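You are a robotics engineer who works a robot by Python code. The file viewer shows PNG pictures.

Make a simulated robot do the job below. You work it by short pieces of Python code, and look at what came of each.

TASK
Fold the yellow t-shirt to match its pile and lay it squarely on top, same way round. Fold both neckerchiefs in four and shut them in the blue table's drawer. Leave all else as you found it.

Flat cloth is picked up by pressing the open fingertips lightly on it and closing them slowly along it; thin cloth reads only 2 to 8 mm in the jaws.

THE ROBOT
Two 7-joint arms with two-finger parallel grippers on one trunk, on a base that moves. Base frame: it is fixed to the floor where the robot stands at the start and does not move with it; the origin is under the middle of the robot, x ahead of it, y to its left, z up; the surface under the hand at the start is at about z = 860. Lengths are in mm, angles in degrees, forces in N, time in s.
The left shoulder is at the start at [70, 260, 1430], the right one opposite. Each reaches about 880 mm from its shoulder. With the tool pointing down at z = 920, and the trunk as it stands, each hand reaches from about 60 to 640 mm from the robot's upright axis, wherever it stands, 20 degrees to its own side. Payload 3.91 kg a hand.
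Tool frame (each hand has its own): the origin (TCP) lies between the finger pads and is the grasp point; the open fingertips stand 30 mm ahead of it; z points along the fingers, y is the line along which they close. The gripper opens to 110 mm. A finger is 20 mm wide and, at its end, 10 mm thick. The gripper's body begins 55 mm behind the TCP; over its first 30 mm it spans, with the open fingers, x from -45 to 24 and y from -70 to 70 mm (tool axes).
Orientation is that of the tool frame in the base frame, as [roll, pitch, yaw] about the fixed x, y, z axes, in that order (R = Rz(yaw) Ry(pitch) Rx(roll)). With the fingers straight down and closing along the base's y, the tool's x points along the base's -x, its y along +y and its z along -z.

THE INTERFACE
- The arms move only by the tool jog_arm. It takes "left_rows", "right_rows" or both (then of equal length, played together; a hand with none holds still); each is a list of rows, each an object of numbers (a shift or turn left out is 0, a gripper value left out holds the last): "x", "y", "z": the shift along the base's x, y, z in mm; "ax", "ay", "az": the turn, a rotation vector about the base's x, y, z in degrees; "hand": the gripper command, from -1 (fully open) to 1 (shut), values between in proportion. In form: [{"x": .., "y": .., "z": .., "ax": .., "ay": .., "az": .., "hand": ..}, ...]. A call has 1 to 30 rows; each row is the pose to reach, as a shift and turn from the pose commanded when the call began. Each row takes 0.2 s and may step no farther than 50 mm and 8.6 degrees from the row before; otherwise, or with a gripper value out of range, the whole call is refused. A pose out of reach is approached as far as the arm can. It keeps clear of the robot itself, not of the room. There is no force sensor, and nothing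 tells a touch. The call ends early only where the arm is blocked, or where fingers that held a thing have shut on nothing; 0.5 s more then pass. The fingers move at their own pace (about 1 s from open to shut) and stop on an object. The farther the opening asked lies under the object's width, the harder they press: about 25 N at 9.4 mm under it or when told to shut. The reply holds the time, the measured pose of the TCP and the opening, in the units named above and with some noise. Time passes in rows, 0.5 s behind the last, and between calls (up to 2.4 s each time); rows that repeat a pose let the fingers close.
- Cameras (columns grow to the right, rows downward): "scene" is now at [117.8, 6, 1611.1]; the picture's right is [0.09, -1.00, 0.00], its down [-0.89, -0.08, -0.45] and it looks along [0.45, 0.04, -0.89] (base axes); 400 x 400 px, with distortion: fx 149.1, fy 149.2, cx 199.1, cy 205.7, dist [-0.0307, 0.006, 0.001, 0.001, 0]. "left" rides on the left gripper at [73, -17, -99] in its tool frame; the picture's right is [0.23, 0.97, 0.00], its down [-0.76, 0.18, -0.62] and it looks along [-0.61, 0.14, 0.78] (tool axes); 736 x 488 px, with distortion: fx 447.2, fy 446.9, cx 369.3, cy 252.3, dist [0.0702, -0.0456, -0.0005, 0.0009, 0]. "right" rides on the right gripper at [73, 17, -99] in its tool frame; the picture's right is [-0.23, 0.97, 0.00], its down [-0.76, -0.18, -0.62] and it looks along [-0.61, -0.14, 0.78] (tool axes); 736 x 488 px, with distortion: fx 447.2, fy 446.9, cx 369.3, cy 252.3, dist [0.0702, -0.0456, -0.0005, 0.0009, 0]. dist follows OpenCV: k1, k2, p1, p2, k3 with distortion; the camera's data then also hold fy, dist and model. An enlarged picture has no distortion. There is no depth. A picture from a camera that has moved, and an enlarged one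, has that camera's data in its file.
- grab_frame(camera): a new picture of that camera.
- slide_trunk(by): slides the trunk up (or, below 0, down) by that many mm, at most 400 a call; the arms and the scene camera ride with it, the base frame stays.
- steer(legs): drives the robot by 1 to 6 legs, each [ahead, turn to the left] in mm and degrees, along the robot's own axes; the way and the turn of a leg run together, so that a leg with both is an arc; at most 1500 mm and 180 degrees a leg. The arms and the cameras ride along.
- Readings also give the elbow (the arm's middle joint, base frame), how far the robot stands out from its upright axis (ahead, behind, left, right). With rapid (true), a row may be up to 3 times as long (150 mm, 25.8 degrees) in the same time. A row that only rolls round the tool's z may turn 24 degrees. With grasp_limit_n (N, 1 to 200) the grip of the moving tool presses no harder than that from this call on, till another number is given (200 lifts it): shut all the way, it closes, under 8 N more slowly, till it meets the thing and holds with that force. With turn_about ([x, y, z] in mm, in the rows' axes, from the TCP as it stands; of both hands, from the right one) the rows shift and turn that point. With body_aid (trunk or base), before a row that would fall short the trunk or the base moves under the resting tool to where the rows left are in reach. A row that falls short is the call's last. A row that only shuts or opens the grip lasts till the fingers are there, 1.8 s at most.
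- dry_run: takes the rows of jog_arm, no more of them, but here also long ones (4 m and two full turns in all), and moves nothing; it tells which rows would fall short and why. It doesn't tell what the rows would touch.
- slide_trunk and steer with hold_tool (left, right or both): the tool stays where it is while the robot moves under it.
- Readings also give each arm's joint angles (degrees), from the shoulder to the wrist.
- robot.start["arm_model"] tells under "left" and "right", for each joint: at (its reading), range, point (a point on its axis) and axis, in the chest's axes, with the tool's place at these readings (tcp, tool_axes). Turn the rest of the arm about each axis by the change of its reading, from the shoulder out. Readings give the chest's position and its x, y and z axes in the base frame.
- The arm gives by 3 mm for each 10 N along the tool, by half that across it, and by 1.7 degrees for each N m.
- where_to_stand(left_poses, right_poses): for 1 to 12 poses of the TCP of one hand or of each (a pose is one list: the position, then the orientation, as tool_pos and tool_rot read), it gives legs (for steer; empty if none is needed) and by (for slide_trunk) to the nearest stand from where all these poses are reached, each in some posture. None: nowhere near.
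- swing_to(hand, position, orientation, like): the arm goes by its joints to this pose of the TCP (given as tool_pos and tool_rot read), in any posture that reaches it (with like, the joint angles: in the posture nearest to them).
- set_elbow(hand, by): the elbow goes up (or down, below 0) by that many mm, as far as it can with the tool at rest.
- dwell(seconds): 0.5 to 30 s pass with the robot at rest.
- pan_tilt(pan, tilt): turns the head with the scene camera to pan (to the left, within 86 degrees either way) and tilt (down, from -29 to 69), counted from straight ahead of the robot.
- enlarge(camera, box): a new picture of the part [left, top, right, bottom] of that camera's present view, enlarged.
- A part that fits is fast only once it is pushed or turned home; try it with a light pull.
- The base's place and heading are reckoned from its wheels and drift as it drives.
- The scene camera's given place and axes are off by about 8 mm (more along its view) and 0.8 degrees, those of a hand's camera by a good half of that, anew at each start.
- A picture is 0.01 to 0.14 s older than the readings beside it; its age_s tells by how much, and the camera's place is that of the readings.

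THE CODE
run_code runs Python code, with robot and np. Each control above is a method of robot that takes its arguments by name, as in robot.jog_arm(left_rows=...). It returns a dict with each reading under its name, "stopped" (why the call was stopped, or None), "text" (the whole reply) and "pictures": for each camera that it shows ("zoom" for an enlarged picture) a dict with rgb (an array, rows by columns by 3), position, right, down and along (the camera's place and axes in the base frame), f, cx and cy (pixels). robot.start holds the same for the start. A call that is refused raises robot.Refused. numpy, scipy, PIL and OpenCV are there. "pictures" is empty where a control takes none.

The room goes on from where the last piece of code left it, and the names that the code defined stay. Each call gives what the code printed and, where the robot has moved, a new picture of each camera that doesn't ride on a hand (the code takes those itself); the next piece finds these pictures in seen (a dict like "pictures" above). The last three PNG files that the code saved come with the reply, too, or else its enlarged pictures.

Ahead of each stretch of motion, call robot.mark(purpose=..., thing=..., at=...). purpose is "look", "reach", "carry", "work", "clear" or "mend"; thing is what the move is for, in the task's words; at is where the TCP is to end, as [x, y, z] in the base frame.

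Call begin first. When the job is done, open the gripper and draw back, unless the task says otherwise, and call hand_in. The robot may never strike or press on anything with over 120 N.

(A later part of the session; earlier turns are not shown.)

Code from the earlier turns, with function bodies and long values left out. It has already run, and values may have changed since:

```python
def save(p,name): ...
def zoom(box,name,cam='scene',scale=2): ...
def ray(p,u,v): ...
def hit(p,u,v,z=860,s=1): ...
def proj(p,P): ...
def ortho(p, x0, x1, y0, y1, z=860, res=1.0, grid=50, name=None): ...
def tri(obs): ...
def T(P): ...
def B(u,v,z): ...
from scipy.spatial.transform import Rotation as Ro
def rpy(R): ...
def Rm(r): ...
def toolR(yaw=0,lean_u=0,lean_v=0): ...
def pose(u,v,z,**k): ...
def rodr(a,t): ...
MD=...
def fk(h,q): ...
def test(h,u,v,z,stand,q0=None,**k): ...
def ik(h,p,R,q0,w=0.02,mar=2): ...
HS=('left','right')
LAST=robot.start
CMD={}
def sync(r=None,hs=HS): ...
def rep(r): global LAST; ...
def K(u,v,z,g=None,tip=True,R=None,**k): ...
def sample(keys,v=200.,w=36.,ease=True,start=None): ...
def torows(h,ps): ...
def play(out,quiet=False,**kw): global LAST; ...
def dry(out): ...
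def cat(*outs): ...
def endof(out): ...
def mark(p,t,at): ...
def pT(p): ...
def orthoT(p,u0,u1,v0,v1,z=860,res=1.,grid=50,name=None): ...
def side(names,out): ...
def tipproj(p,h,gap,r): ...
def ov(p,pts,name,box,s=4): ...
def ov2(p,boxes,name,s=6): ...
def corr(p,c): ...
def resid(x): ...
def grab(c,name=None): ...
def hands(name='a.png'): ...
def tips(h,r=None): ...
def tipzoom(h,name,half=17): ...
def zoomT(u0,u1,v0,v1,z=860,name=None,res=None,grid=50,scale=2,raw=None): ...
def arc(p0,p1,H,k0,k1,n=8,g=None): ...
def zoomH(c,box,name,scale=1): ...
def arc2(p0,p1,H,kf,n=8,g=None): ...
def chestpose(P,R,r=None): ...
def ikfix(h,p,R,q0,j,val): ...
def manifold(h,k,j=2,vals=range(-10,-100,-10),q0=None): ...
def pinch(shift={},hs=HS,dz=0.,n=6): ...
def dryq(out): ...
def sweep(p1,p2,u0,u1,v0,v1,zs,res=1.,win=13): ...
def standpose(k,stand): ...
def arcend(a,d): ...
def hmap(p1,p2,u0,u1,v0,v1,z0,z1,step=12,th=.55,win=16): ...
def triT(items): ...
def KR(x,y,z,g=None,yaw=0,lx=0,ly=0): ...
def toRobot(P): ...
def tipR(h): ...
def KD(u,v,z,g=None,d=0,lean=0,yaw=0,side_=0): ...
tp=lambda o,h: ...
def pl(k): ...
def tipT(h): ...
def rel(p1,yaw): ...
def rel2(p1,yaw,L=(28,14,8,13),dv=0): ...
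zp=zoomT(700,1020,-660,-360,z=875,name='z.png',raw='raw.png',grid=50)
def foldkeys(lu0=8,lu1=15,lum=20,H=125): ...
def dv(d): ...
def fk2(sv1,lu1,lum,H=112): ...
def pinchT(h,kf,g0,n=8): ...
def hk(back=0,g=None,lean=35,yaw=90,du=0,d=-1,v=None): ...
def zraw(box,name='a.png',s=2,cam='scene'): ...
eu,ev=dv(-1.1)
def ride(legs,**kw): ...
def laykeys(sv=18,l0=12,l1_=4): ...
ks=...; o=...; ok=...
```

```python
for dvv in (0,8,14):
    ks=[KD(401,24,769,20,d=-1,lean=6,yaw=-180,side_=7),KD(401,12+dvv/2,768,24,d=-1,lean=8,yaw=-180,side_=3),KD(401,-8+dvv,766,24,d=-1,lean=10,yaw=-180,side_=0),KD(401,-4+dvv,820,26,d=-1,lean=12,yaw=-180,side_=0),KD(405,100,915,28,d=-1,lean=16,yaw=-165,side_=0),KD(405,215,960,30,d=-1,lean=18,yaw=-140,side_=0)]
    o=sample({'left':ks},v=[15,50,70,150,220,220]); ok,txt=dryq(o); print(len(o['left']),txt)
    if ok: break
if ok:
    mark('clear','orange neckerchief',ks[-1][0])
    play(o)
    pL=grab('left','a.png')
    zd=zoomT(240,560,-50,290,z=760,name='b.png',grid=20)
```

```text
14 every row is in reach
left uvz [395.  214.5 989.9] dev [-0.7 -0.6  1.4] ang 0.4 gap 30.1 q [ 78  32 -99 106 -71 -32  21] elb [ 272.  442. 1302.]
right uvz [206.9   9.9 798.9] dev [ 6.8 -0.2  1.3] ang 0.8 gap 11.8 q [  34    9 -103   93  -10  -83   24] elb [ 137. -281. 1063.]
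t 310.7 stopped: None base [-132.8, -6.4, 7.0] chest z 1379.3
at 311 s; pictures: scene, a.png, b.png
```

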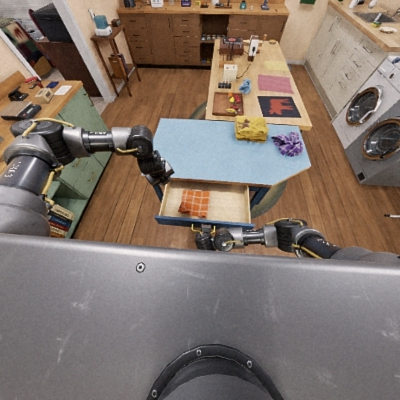

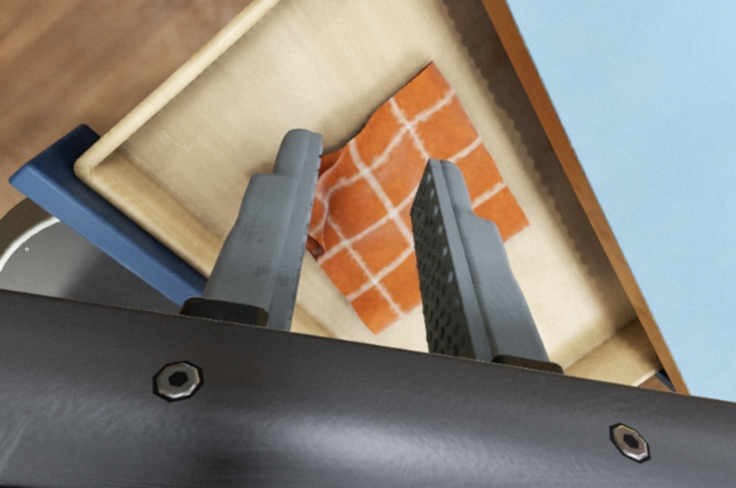

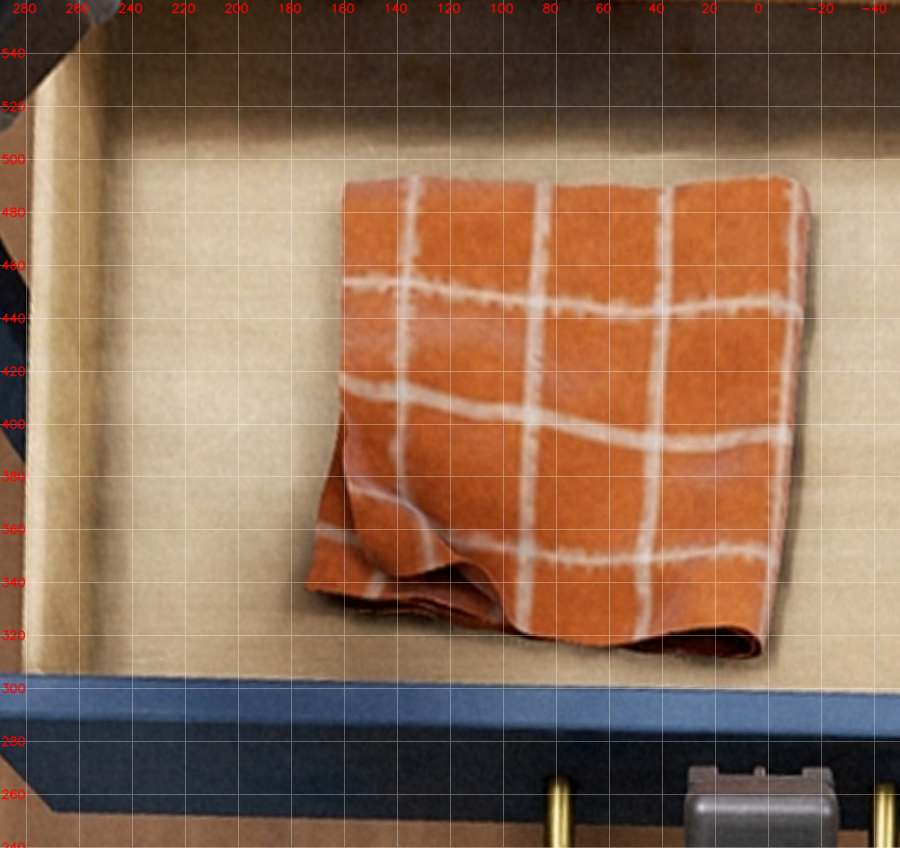

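```python
z=zraw([173,200,197,222],'a.png',2.2)
zl=zraw([270,120,400,300],'b.png',1.3,'left')
```

```text
at 311 s; pictures: a.png, b.png
```

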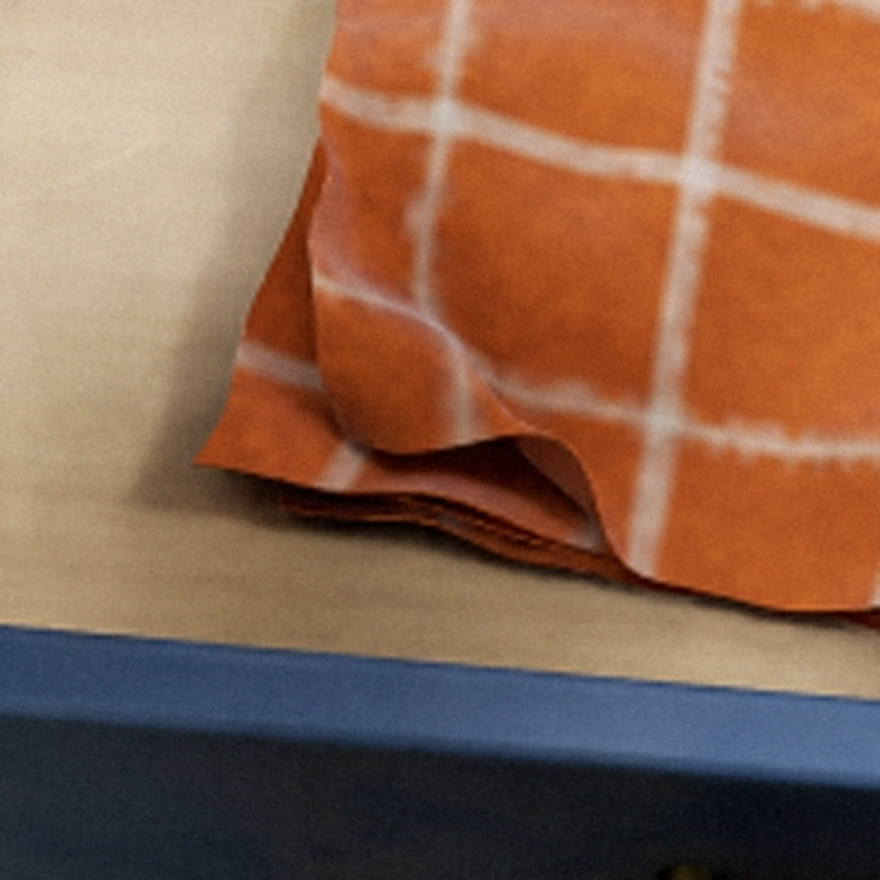

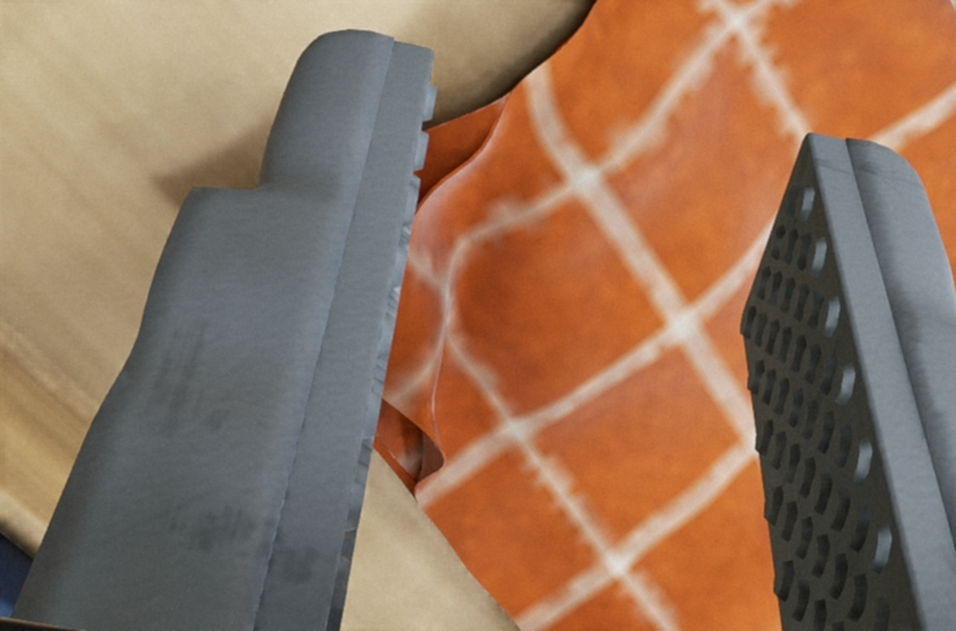

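```python
def resync(ref='left'):
    off=np.array(LAST[ref+'_tool_pos'])-CMD[ref][0]
    for h in HS: CMD[h][0]=CMD[h][0]+off
    return off
mark('work',"blue table's drawer",hk(-1,0,30,v=3)[0])
r=ride([[215,0]])
pR=grab('right','a.png')
print(T(np.array(r['right_tool_pos'])+17*CMD['right'][1][:,2]))
```

```text
left uvz [606.4 208.2 991.1] dev [-0.8 -6.9  2.6] ang 0.3 gap 30.1 q [ 78  32 -99 106 -71 -32  21] elb [ 486.  437. 1302.]
right uvz [409.9   0.9 798.9] dev [-2.4 -8.4  1.3] ang 0.7 gap 11.8 q [  33   10 -102   94  -11  -84   23] elb [ 343. -289. 1059.]
t 318.2 stopped: None base [77.5, 22.0, 7.2] chest z 1379.3
[418.4   0.8 784.2]
at 318 s; pictures: scene, a.png
```

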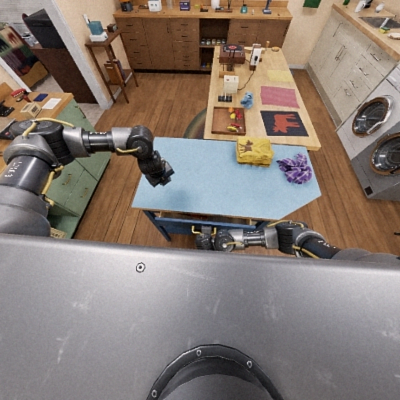

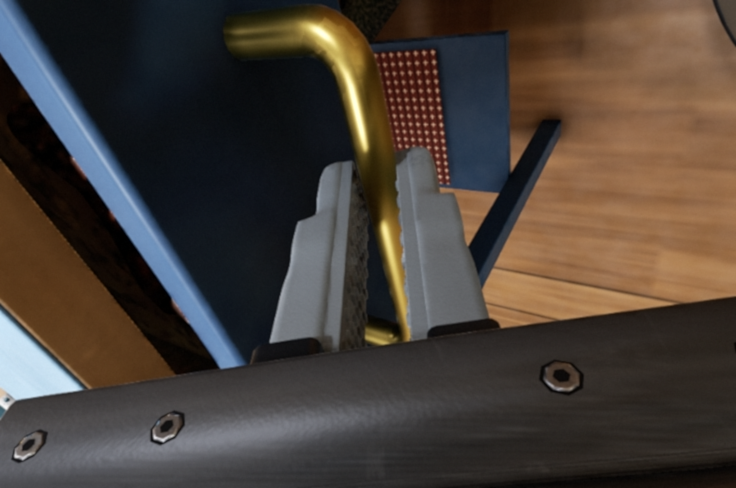

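```python
print(resync())
k=CMD['right']; bar=k[0]+17*k[1][:,2]; print(T(bar))
d=481.3+7-T(bar)[0]
Rr=Ro.from_rotvec(ev*np.radians(-5)).as_matrix()@k[1]
o=sample({'right':[(bar+d*eu-17*Rr[:,2],Rr,0.)]},v=70)
play(o)
pR=grab('right','a.png')
print(T(np.array(LAST['right_tool_pos'])+17*CMD['right'][1][:,2]))
```

```text
[ 0.2 -6.9  2.6]
[420.    2.3 785.5]
left uvz [605.8 208.5 991.3] dev [-0.6  0.3  0.2] ang 0.3 gap 30.1 q [ 78  32 -99 106 -71 -32  21] elb [ 485.  437. 1302.]
right uvz [471.4  -1.4 797.6] dev [-7.1 -2.5 -1.8] ang 1.2 gap 11.8 q [  38    9 -103   87  -10  -78   23] elb [ 370. -283. 1077.]
t 319.7 stopped: None base [77.3, 21.9, 7.2] chest z 1379.2
[481.2  -1.5 783.7]
at 320 s; pictures: scene, a.png
```

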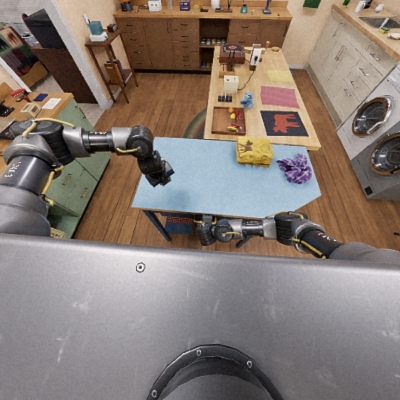

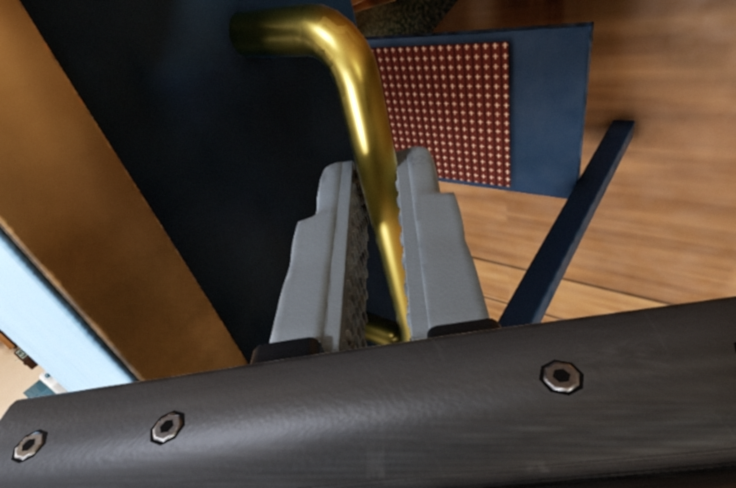

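```python
zp2=zoomT(700,1020,-660,-360,z=875,name='z.png',raw='raw.png',grid=50)
print(T(zp2['position']),T(zp['position']))
```

```text
[ 191.4   16.8 1560.5] [ 364.9   19.6 1559.9]
at 320 s; pictures: z.png, raw.png
```

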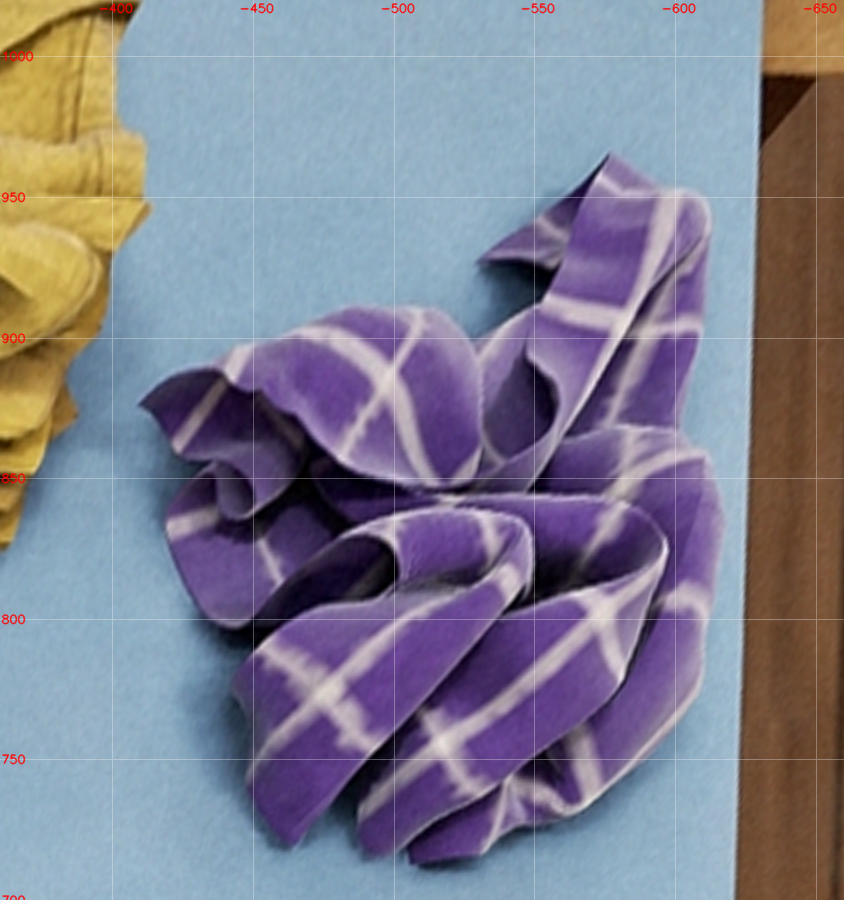

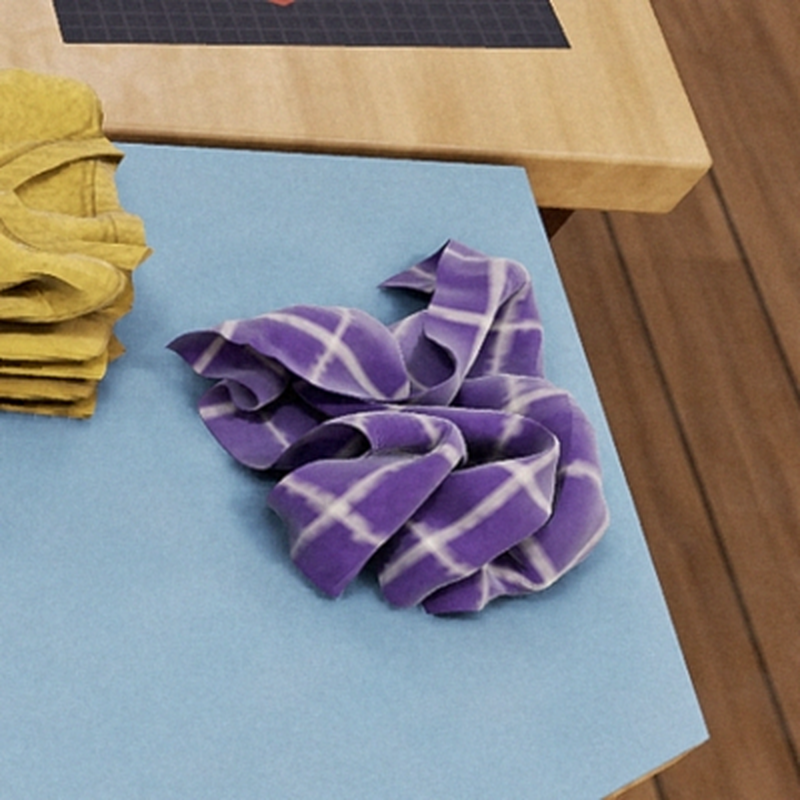

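```python
print(robot.start.get('stands out'), MD['right']['rg'], MD['left']['rg'])
for zz in (0,100,200,300):
    pts=[T(hit(pL,px,py,zz)) for px,py in [(0,235),(25,200),(0,265),(45,222)]]
    print(zz,[ (np.round(p[:2]-np.array([-132,12])).tolist(), round(float(np.hypot(p[0]+132,p[1]-12)))) for p in pts])
pl2=grab('left','a.png')
z=zoomT(300,900,-700,-100,z=0,name='b.png',raw='raw.png',grid=50)
```

```text
[560.0, 280.0, 410.0, 320.0] [[ -66.  170.]
 [ -23.  147.]
 [-147.  147.]
 [   2.  144.]
 [ -84.   84.]
 [-115.  115.]
 [-172.  172.]] [[ -66.  170.]
 [ -23.  147.]
 [-147.  147.]
 [   2.  144.]
 [ -84.   84.]
 [-115.  115.]
 [-172.  172.]]
0 [([-173.0, 267.0], 318), ([-70.0, 281.0], 290), ([-238.0, 225.0], 327), ([-87.0, 225.0], 241)]
100 [([-108.0, 266.0], 287), ([-15.0, 279.0], 279), ([-167.0, 228.0], 283), ([-30.0, 228.0], 230)]
200 [([-43.0, 265.0], 269), ([41.0, 277.0], 280), ([-96.0, 231.0], 250), ([27.0, 231.0], 232)]
300 [([22.0, 264.0], 265), ([97.0, 274.0], 291), ([-25.0, 234.0], 235), ([84.0, 234.0], 248)]
at 320 s; pictures: a.png, b.png, raw.png
```

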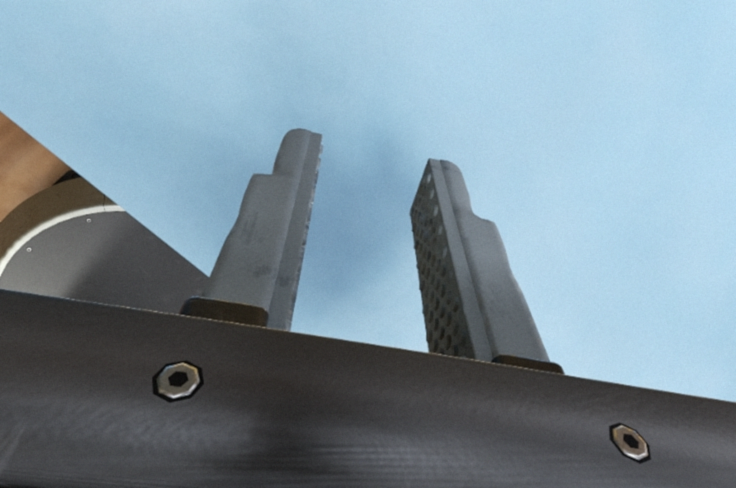

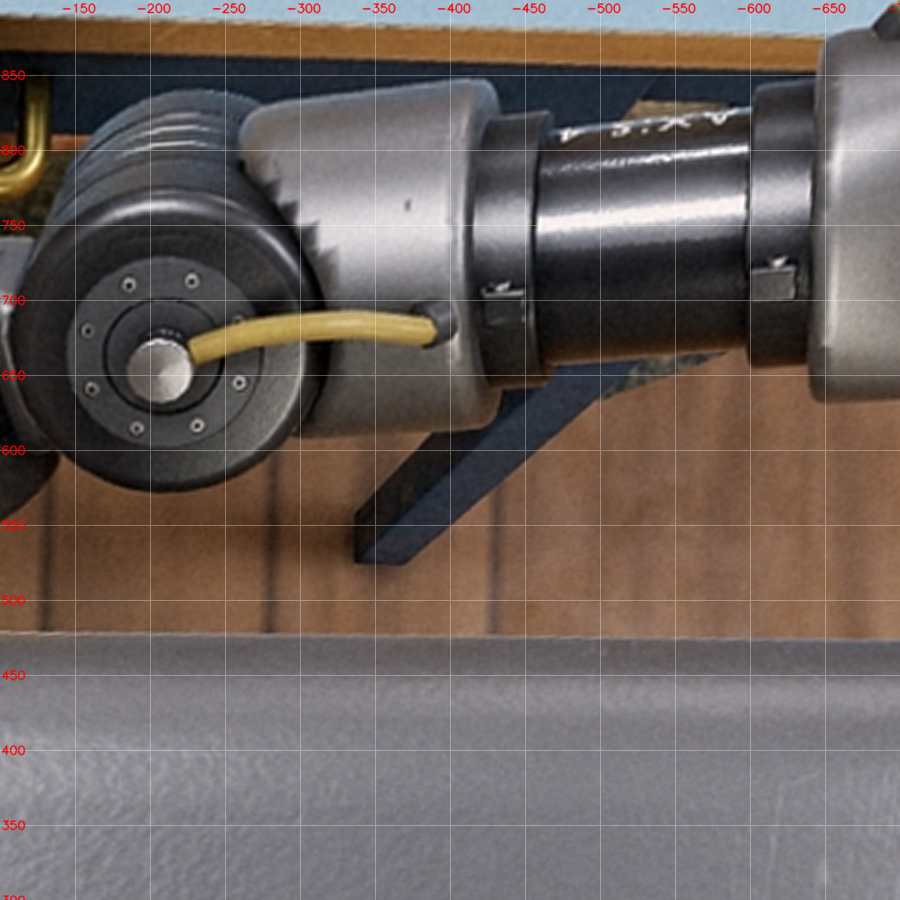

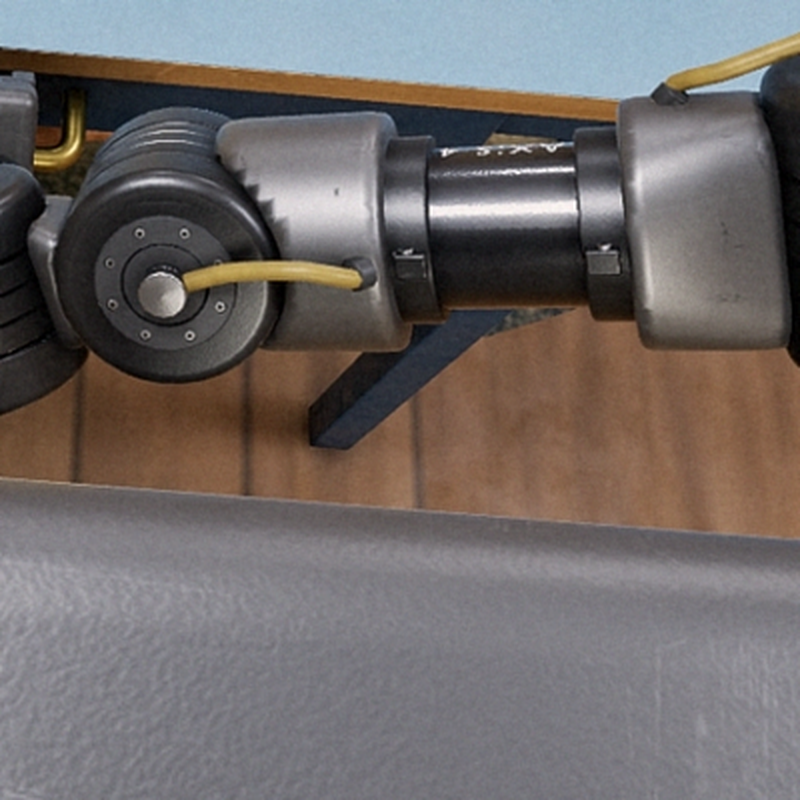

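```python
def sp(k,st,dz=0):
    p,R,g=standpose(k,st); return (p+np.array([0,0,-dz]),R,g)
rel_r=[hk(-1,28,35,du=-1,v=-1.5),hk(45,30,35,v=-2),hk(110,30,35,v=-20)]
for hd in (-35,-42,-50):
  for dz in (0,-60,-120):
    st=(285,-120,hd)
    kl=[KR(560,200,1000-dz,30,yaw=-90,lx=15),sp(K(880,-420,960,40,yaw=-90),st,dz),sp(K(880,-428,860,40,yaw=-90),st,dz)]
    o=sample({'left':kl}); print('L',hd,dz,dryq(o)[1][:150])
for hd in (5,-5,-15):
  for dz in (0,-60,-120):
    st=(285,-120,hd)
    kr=rel_r+[KR(520,-200,1000-dz,30,yaw=90,lx=25),sp(K(940,-550,950,40,yaw=90,lean_u=8),st,dz),sp(K(950,-550,860,40,yaw=90),st,dz)]
    o=sample({'right':kr}); print('R',hd,dz,dryq(o)[1][:150])
```

```text
L -35 0 every row is in reach
L -35 -60 every row is in reach
L -35 -120 every row is in reach
L -42 0 every row is in reach
L -42 -60 every row is in reach
L -42 -120 every row is in reach
L -50 0 every row is in reach
L -50 -60 every row is in reach
L -50 -120 every row is in reach
R 5 0 right hand would fall short: row 8, 9, 10, 11, 12, 13 (row 8: the arm would meet the robot's body; short by 36.0 mm and 1.0 degrees; another posture o
R 5 -60 right hand would fall short: row 7, 8, 9, 10, 11, 12, 13, 14, 15, 16, 17, 18, 19 (row 7: the arm would meet the robot's body; short by 20.0 mm and 1.0
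R 5 -120 right hand would fall short: row 7, 8, 9, 10, 11, 12, 13, 14, 15, 16, 17, 18, 19, 20, 21, 22, 23, 24 (row 7: the arm would meet the robot's body; shor
R -5 0 right hand would fall short: row 7, 8, 9, 10, 11, 12, 20, 21 (row 7: the arm would meet the robot's body; short by 18.0 mm and 1.0 degrees; the last p
R -5 -60 right hand would fall short: row 7, 8, 9, 10, 11, 12, 13, 14, 15, 16, 17 (row 7: the arm would meet the robot's body; short by 40.0 mm and 1.0 degrees
R -5 -120 right hand would fall short: row 7, 8, 9, 10, 11, 12, 13, 14, 15, 16, 17, 18, 19, 20, 21, 22, 23 (row 7: the arm would meet the robot's body; short by
R -15 0 right hand would fall short: row 7, 8, 9, 10, 11, 12, 19, 20, 21 (row 7: the arm would meet the robot's body; short by 8.0 mm and 0.0 degrees; the las
R -15 -60 right hand would fall short: row 7, 8, 9, 10, 11, 12, 13, 14, 15, 16, 17, 21, 22 (row 7: the arm would meet the robot's body; short by 36.0 mm and 1.0
R -15 -120 right hand would fall short: row 7, 8, 9, 10, 11, 12, 13, 14, 15, 16, 17, 18, 19, 20, 21, 22, 23 (row 7: the arm would meet the robot's body; short by
at 320 s; pictures: scene
```

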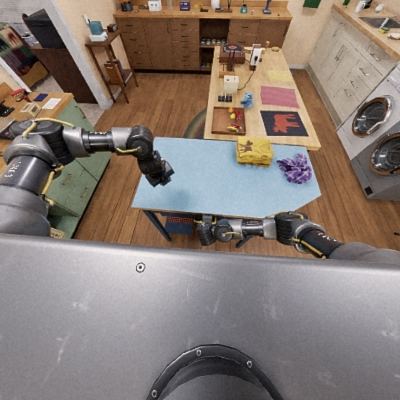

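```python
rel_r=[hk(-1,28,35,du=-1,v=-1.5),hk(42,30,35,v=-2),KD(462,-25,872,30,d=-1,lean=30,yaw=90),KD(510,-100,930,30,d=-1,lean=28,yaw=90)]
for hd in (-15,-20,-25,-30):
  for dz in (-60,-130,-190):
    st=(292,-118,hd)
    kl=[KR(600,200,1000-dz*.7,30,yaw=-90,lx=20),sp(K(875,-420,930,40,yaw=-90,lean_u=8),st,dz),sp(K(880,-428,860,40,yaw=-90),st,dz)]
    o=sample({'left':kl}); a=dryq(o)[1]
    kr=rel_r+[KR(580,-200,1000-dz*.5,30,yaw=90,lx=25),sp(K(935,-550,930,40,yaw=90,lean_u=12),st,dz),sp(K(950,-550,860,40,yaw=90),st,dz)]
    o=sample({'right':kr}); b=dryq(o)[1]
    import re
    f=lambda t:'ok' if 'every' in t else re.sub(r'.*?short: ','',t)[:110]
    print(hd,dz,'L',f(a),'| R',f(b))
```

```text
-15 -60 L row 17, 18, 19, 20, 21, 22 (row 17: the arm would meet the robot's body; short by 4.0 mm and 0.0 degrees; no c | R row 18, 19 (row 18: the arm is stretched; short by 10.0 mm and 1.0 degrees; the last pose is in reach with the
-15 -130 L row 17, 18, 19, 20, 21, 22 (row 17: joint 2 at its end (1 is at the shoulder); short by 19.0 mm and 1.0 degree | R row 20 (row 20: the arm is stretched; short by 10.0 mm and 1.0 degrees; the last pose is in reach with the tru
-15 -190 L row 17, 18, 19, 20, 21, 22 (row 17: joint 2 at its end (1 is at the shoulder); short by 17.0 mm and 1.0 degree | R row 19, 20 (row 19: joint 3 at its end (1 is at the shoulder); short by 19.0 mm and 3.0 degrees; another postu
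-20 -60 L row 17, 18, 19, 20 (row 17: joint 2 at its end (1 is at the shoulder); short by 9.0 mm and 1.0 degrees; no cle | R row 19, 20 (row 19: the arm is stretched; short by 32.0 mm and 5.0 degrees; no clear posture reaches the last 
-20 -130 L row 16, 17, 18, 19, 20 (row 16: joint 2 at its end (1 is at the shoulder); short by 8.0 mm and 1.0 degrees; no | R row 19, 20 (row 19: the arm is stretched; short by 15.0 mm and 2.0 degrees; no clear posture reaches the last 
-20 -190 L row 16, 17, 18, 19, 20 (row 16: joint 2 at its end (1 is at the shoulder); short by 6.0 mm and 0.0 degrees; no | R row 20, 21 (row 20: the arm is stretched; short by 5.0 mm and 1.0 degrees; no clear posture reaches the last p
-25 -60 L row 16, 17, 18 (row 16: joint 2, 3 at its end (1 is at the shoulder); short by 20.0 mm and 3.0 degrees; the la | R row 18, 19, 20 (row 18: the arm is stretched; short by 9.0 mm and 2.0 degrees; no clear posture reaches the la
-25 -130 L row 16, 17, 18 (row 16: joint 2, 3 at its end (1 is at the shoulder); short by 6.0 mm and 1.0 degrees; another | R row 20, 21 (row 20: the arm is stretched; short by 41.0 mm and 6.0 degrees; no clear posture reaches the last 
-25 -190 L row 17, 18 (row 17: joint 2, 3 at its end (1 is at the shoulder); short by 40.0 mm and 4.0 degrees; another po | R row 19, 20, 21 (row 19: joint 3 at its end (1 is at the shoulder); short by 12.0 mm and 3.0 degrees; no clear 
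-30 -60 L ok | R row 19, 20, 21, 22 (row 19: the arm is stretched; short by 6.0 mm and 1.0 degrees; no clear posture reaches th
-30 -130 L row 17 (row 17: joint 3 at its end (1 is at the shoulder); short by 8.0 mm and 1.0 degrees; another posture of | R row 20, 21, 22 (row 20: the arm is stretched; short by 14.0 mm and 3.0 degrees; no clear posture reaches the l
-30 -190 L ok | R row 20, 21, 22, 23 (row 20: joint 3 at its end (1 is at the shoulder); short by 12.0 mm and 2.0 degrees; no cl
at 320 s; pictures: scene
```

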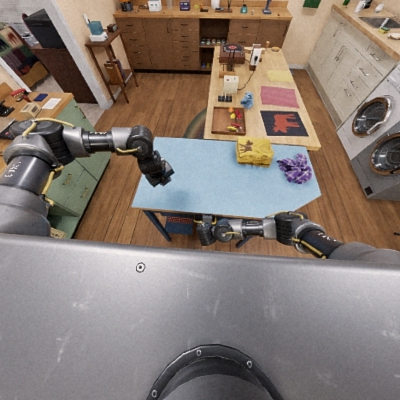

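```python
def legsend(legs,s=None):
    u,v,h=s or arcend(0,0); h=np.radians(h); P=[]
    for a,d in legs:
        dd=np.radians(d)
        for f in np.linspace(0,1,6)[1:]:
            c=a*f*np.sinc(dd*f/2/np.pi); P.append((u+c*np.cos(h+dd*f/2),v+c*np.sin(h+dd*f/2),np.degrees(h+dd*f)))
        u,v,h=P[-1][0],P[-1][1],np.radians(P[-1][2])
    return np.array(P)
from scipy.optimize import least_squares as lsq
s=lsq(lambda x: legsend([(40,x[0]),(x[1],x[2])])[-1]-np.array([288,-118,-7]),[-50,210,45]); legs=[[40,round(float(s.x[0]),1)],[round(float(s.x[1])),round(float(s.x[2]),1)]]
print(legs); print(legsend(legs).round())
kr=rel_r+[KR(560,-290,1050,34,yaw=90,lx=25)]
kl=[None,None,KR(530,230,1000,32,yaw=-125,lx=18),KR(535,250,1040,32,yaw=-105,lx=18),KR(540,260,1070,34,yaw=-85,lx=18)]
o=sample({'right':kr,'left':kl},v=[20,110,170,220,240]); ok,txt=dryq(o); print(len(o['left']),txt)
if ok:
    mark('clear',"blue table's drawer",kr[-1][0])
    play(o)
    mark('reach','purple neckerchief',K(950,-550,900,yaw=90)[0])
    r=robot.steer(legs=legs); sync(r); rep(r)
    r=robot.slide_trunk(by=-60); sync(r); rep(r); print(arcend(0,0),tipT('left'),tipT('right'))
    pR=grab('right','a.png')
    zp3=zoomT(700,1020,-660,-360,z=865,name='z.png',grid=50)
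```

```text
[[40, -56.3], [213, 50.3]]
[[  88.   10.  -12.]
 [  95.    7.  -24.]
 [ 102.    3.  -35.]
 [ 108.   -2.  -46.]
 [ 113.   -8.  -57.]
 [ 139.  -42.  -47.]
 [ 171.  -70.  -37.]
 [ 207.  -93.  -27.]
 [ 246. -109.  -17.]
 [ 288. -118.   -7.]]
16 every row is in reach
left uvz [ 616.8  261.7 1096.9] dev [ 2.   0.3 -1.6] ang 0.4 gap 33.3 q [  98   39 -107  114  -71  -17   78] elb [ 468.  479. 1410.]
right uvz [ 620.6 -289.6 1075.9] dev [-1.2 -0.7 -1.3] ang 0.8 gap 32.0 q [  22    4   -1  116    9 -113  -97] elb [ 311. -280. 1039.]
t 324.1 stopped: None base [77.3, 21.9, 7.2] chest z 1378.4
left uvz [ 848.1   83.3 1096.8] dev [0. 0. 0.] ang 0.0 gap 33.3 q [  97   39 -107  114  -72  -17   79] elb [ 722.  313. 1410.]
right uvz [ 799.7 -465.7 1075.4] dev [0. 0. 0.] ang 0.0 gap 32.0 q [  22    4   -1  116    9 -113  -97] elb [ 492. -428. 1039.]
t 329.7 stopped: None base [302.8, -73.7, 1.6] chest z 1378.3
left uvz [ 848.    83.  1037.9] dev [0. 0. 0.] ang 0.0 gap 33.3 q [  98   39 -107  114  -72  -17   79] elb [ 721.  313. 1350.]
right uvz [ 799.4 -466.2 1016.2] dev [0. 0. 0.] ang 0.0 gap 32.0 q [  22    4    0  116    9 -113  -97] elb [ 493. -428.  979.]
t 331.1 stopped: None base [302.8, -73.7, 1.6] chest z 1318.4
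(np.float64(289.19249030478227), np.float64(-116.13454934393297), np.float64(-6.599999999999999)) [ 857.3   82.1 1009.4] [ 811.9 -467.8  989. ]
at 331 s; pictures: scene, a.png, z.png
```

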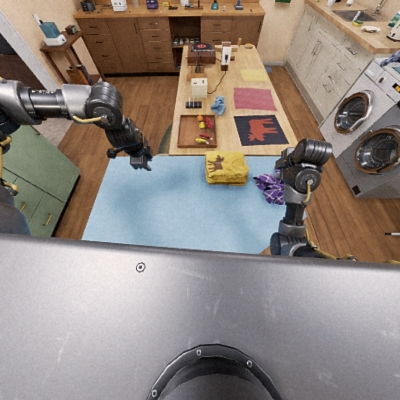

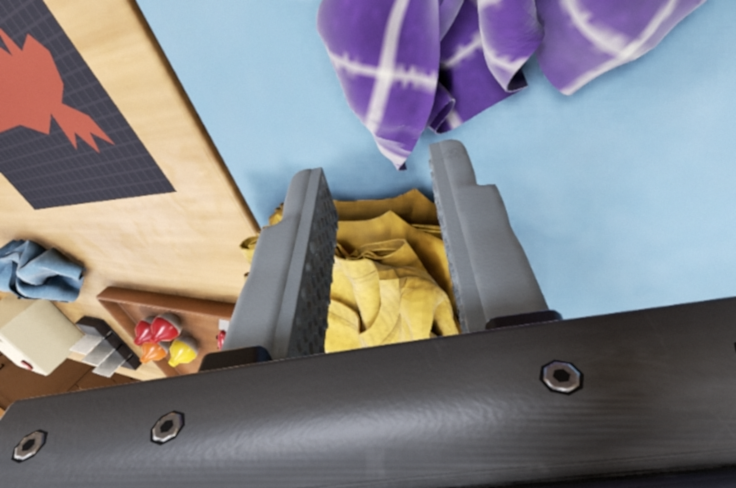

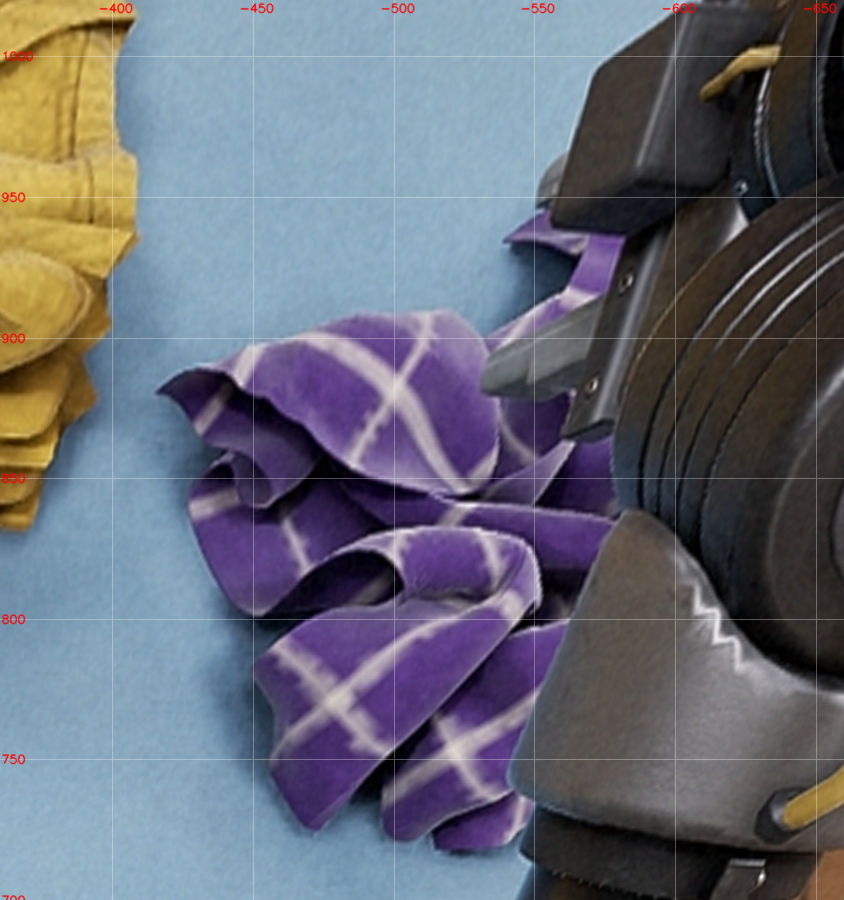

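```python
kr=[K(860,-505,985,36,yaw=145,lean_u=20),K(905,-535,965,38,yaw=210,lean_u=14),K(940,-548,935,40,yaw=270,lean_u=8)]
o=sample({'right':kr},v=200,w=42); ok,txt=dryq(o); print(len(o['right']),txt)
o2=sample({'right':[K(950,-552,860,40,yaw=270)]},start=endof(o)); print(dryq(cat(o,o2)))
if ok:
    mark('reach','purple neckerchief',kr[-1][0])
    play(o)
    pR=grab('right','a.png')
    orthoT(pR,860,1020,-640,-480,862,.2,10,'b.png')
```

```text
24 right hand would fall short: row 16, 17, 18, 19, 20, 21, 22, 23 (row 16: joint 6, 7 at its end (1 is at the shoulder); short by 4.0 mm and 7.0 degrees; another posture of the arm reaches the last pose; with body_aid the robot looks for a place from which the rows are in reach)
(False, 'right hand would fall short: row 16, 17, 18, 19, 20, 21, 22, 23 (row 16: joint 6, 7 at its end (1 is at the shoulder); short by 4.0 mm and 7.0 degrees; another posture of the arm reaches the last pose; with body_aid the robot looks for a place from which the rows are in reach)')
at 331 s; pictures: scene
```

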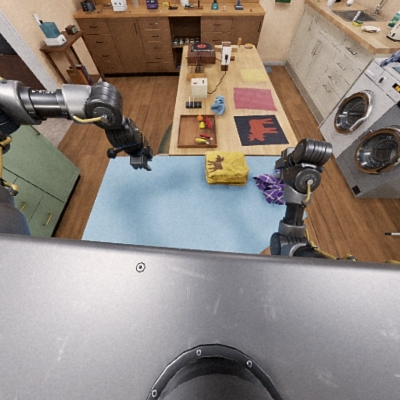

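```python
kr=[K(885,-520,975,38,yaw=87,lean_u=18),K(940,-545,935,40,yaw=90,lean_u=8)]
o=sample({'right':kr},v=180); ok,txt=dryq(o); print(len(o['right']),txt)
o2=sample({'right':[K(950,-552,860,40,yaw=90)]},start=endof(o)); print(dryq(cat(o,o2)))
if ok:
    mark('reach','purple neckerchief',kr[-1][0])
    play(o)
    pR=grab('right','a.png')
    orthoT(pR,860,1020,-640,-480,862,.2,10,'b.png')
```

```text
6 every row is in reach
(True, 'every row is in reach')
left uvz [ 847.7   83.  1036.9] dev [-0.3  0.  -1. ] ang 0.1 gap 33.3 q [  98   39 -107  114  -71  -17   79] elb [ 722.  313. 1350.]
right uvz [ 935.5 -544.7  964. ] dev [-0.3  0.3 -0.7] ang 0.4 gap 39.0 q [  47    6    7   61    5 -100 -110] elb [ 618. -457. 1085.]
t 332.8 stopped: None base [302.8, -73.7, 1.6] chest z 1318.4
at 333 s; pictures: scene, a.png, b.png
```

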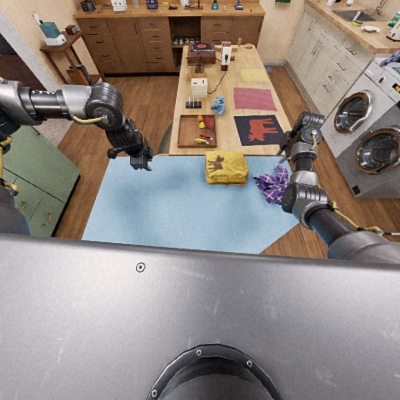

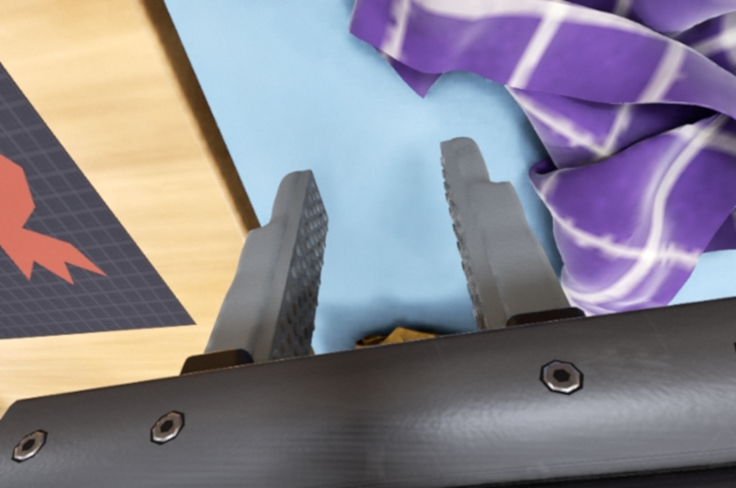

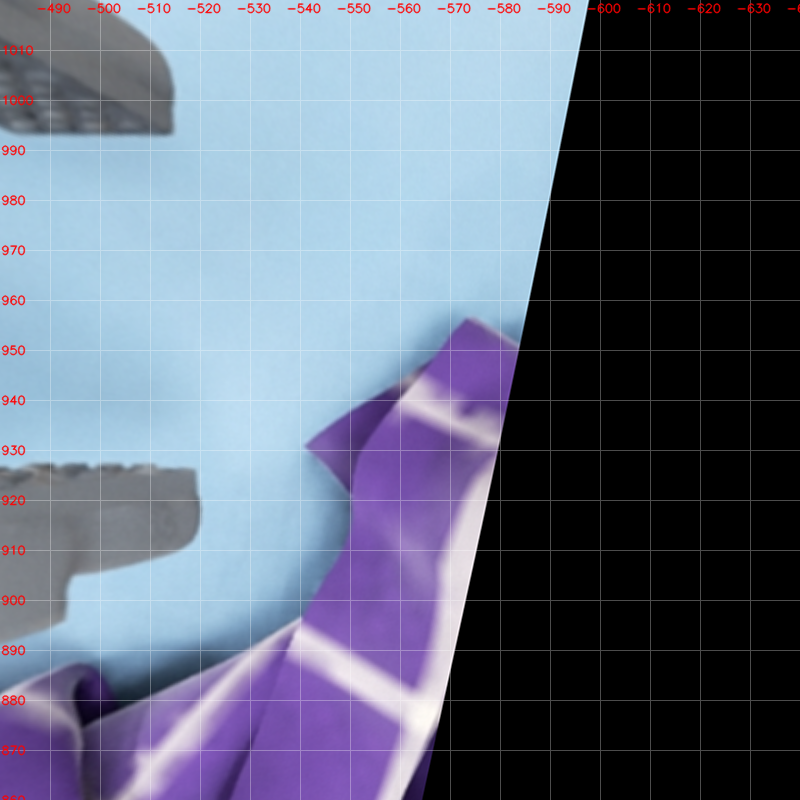

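```python
print(T(pR['position']),T(zp3['position']))
print('tip',triT([(pR,931,-541,862),(zp3,934,-539,865)]))
print('E white1',triT([(pR,895,-539,862),(zp3,914,-561,865)]))
# earlier views, shifted to agree at the tip
for nm,pic,pts,tip in [('zp',zp,dict(fold=(968,-573),w2=(958,-568),w1=(913,-549)),(933,-526)),('zp2',zp2,dict(fold=(965,-577),w2=(957,-573),w1=(911,-553)),(927,-530))]:
    q=dict(pic); t0=hit(q,*proj(q,B(*tip,875))[0],863); sh=B(931.5,-541.5,863)-t0; 
    for key,hp in dict(fold=(956,-573),w2=(941.5,-562),w1=(895,-539)).items():
        px=proj(q,B(*pts[key],875))[0]; q2=dict(q); q2['position']=np.array(q['position'])+sh
        X,e=tri([(q2,*px,1),(pR,*proj(pR,B(*hp,862))[0],1)]); print(nm,key,T(X),np.round(e,1))
zr=zraw([330,0,560,160],'a.png',1.5,'right')
```

```text
[ 908.  -615.6 1059.5] [ 402.8 -120.2 1499.6]
tip (array([ 932.5, -540.4,  864.1]), [np.float64(2.2), np.float64(2.2)])
E white1 (array([ 897.1, -547.4,  885.1]), [np.float64(0.8), np.float64(0.8)])
zp fold [ 952.7 -576.1  878.4] [0.8 0.8]
zp w2 [ 938.7 -567.2  883.1] [0.8 0.8]
zp w1 [ 895.7 -547.8  883.2] [0.8 0.8]
zp2 fold [ 952.4 -576.2  878.3] [0.5 0.5]
zp2 w2 [ 938.2 -567.5  883.8] [0.5 0.5]
zp2 w1 [ 895.6 -547.9  882.8] [1.2 1.2]
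at 333 s; pictures: a.png
```

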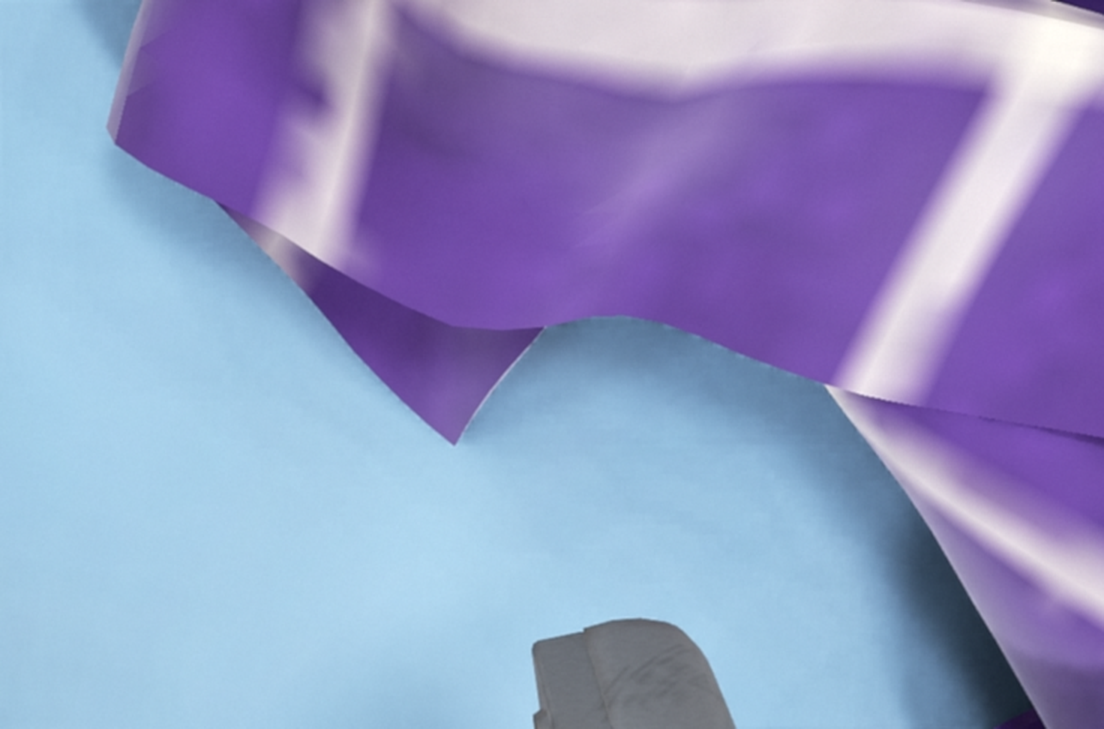

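```python
ks=[KD(931,-536,895,44,d=-8,lean=2,yaw=90),KD(931,-538,868,44,d=-8,lean=0,yaw=90),KD(930,-551,863.5,44,d=-8,lean=0,yaw=90),KD(930,-552,859.8,44,d=-8,lean=0,yaw=90)]
o=sample({'right':ks},v=[120,80,45,25]); ok,txt=dryq(o); print(len(o['right']),txt)
if ok:
    play(o)
    pR=grab('right','a.png')
    orthoT(pR,880,980,-590,-490,862,.15,10,'b.png')
```

```text
7 every row is in reach
left uvz [ 847.6   83.2 1036.9] dev [-0.4  0.2 -1. ] ang 0.0 gap 33.3 q [  97   39 -107  114  -71  -17   79] elb [ 722.  313. 1350.]
right uvz [ 929.7 -551.7  890. ] dev [-0.3  0.3  0.2] ang 0.3 gap 44.2 q [  51    7    6   39    6  -91 -103] elb [ 633. -464. 1108.]
t 334.7 stopped: None base [302.8, -73.7, 1.6] chest z 1318.5
at 335 s; pictures: scene, a.png, b.png
```

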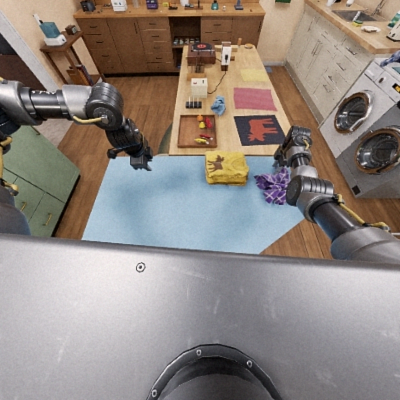

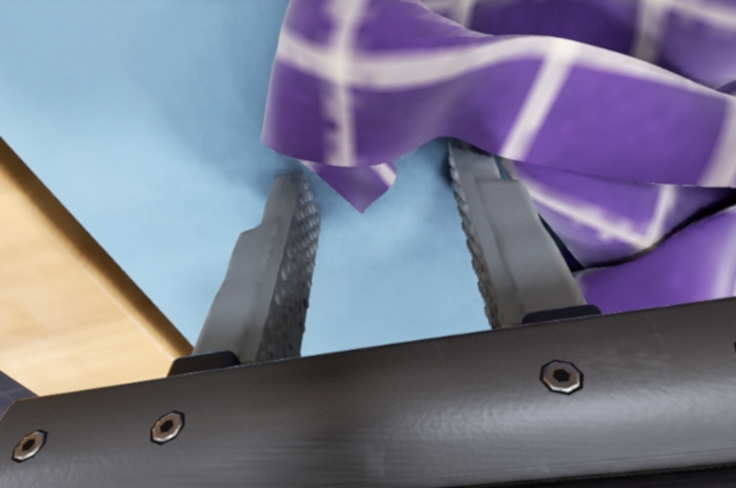

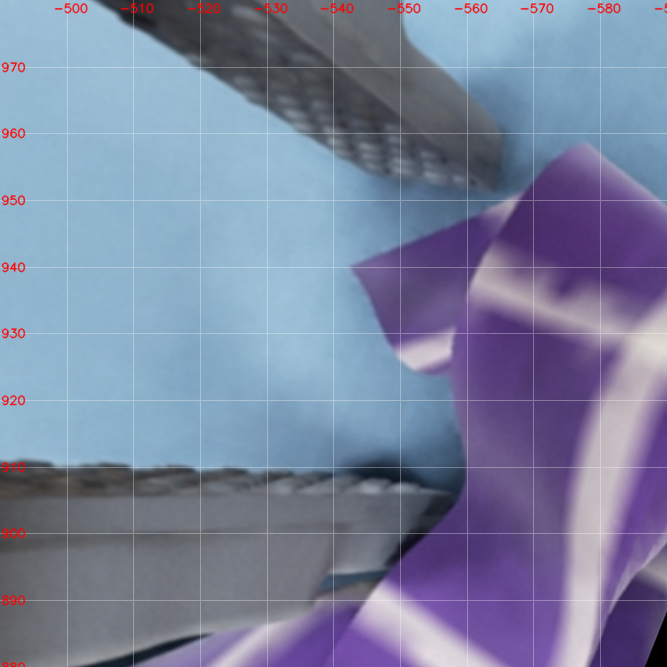

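```python
o=pinchT('right',lambda f:KD(930+9*f,-552-4*min(1,2*f),859.8-0.4*f,0,d=-8,lean=0,yaw=90),44)
mark('work','purple neckerchief',o['right'][-1][0])
play(o)
pR=grab('right','a.png')
zr=zraw([270,50,500,250],'b.png',1.5,'right')
```

```text
left uvz [ 847.3   83.1 1037.1] dev [-0.7  0.1 -0.8] ang 0.2 gap 33.3 q [  97   39 -107  114  -71  -17   79] elb [ 722.  313. 1350.]
right uvz [ 937.8 -556.2  890. ] dev [-1.2 -0.2  0.6] ang 0.3 gap 1.9 q [  55    7    5   32    5  -87 -102] elb [ 645. -469. 1128.]
t 337.1 stopped: None base [302.8, -73.7, 1.6] chest z 1318.5
at 337 s; pictures: scene, a.png, b.png
```

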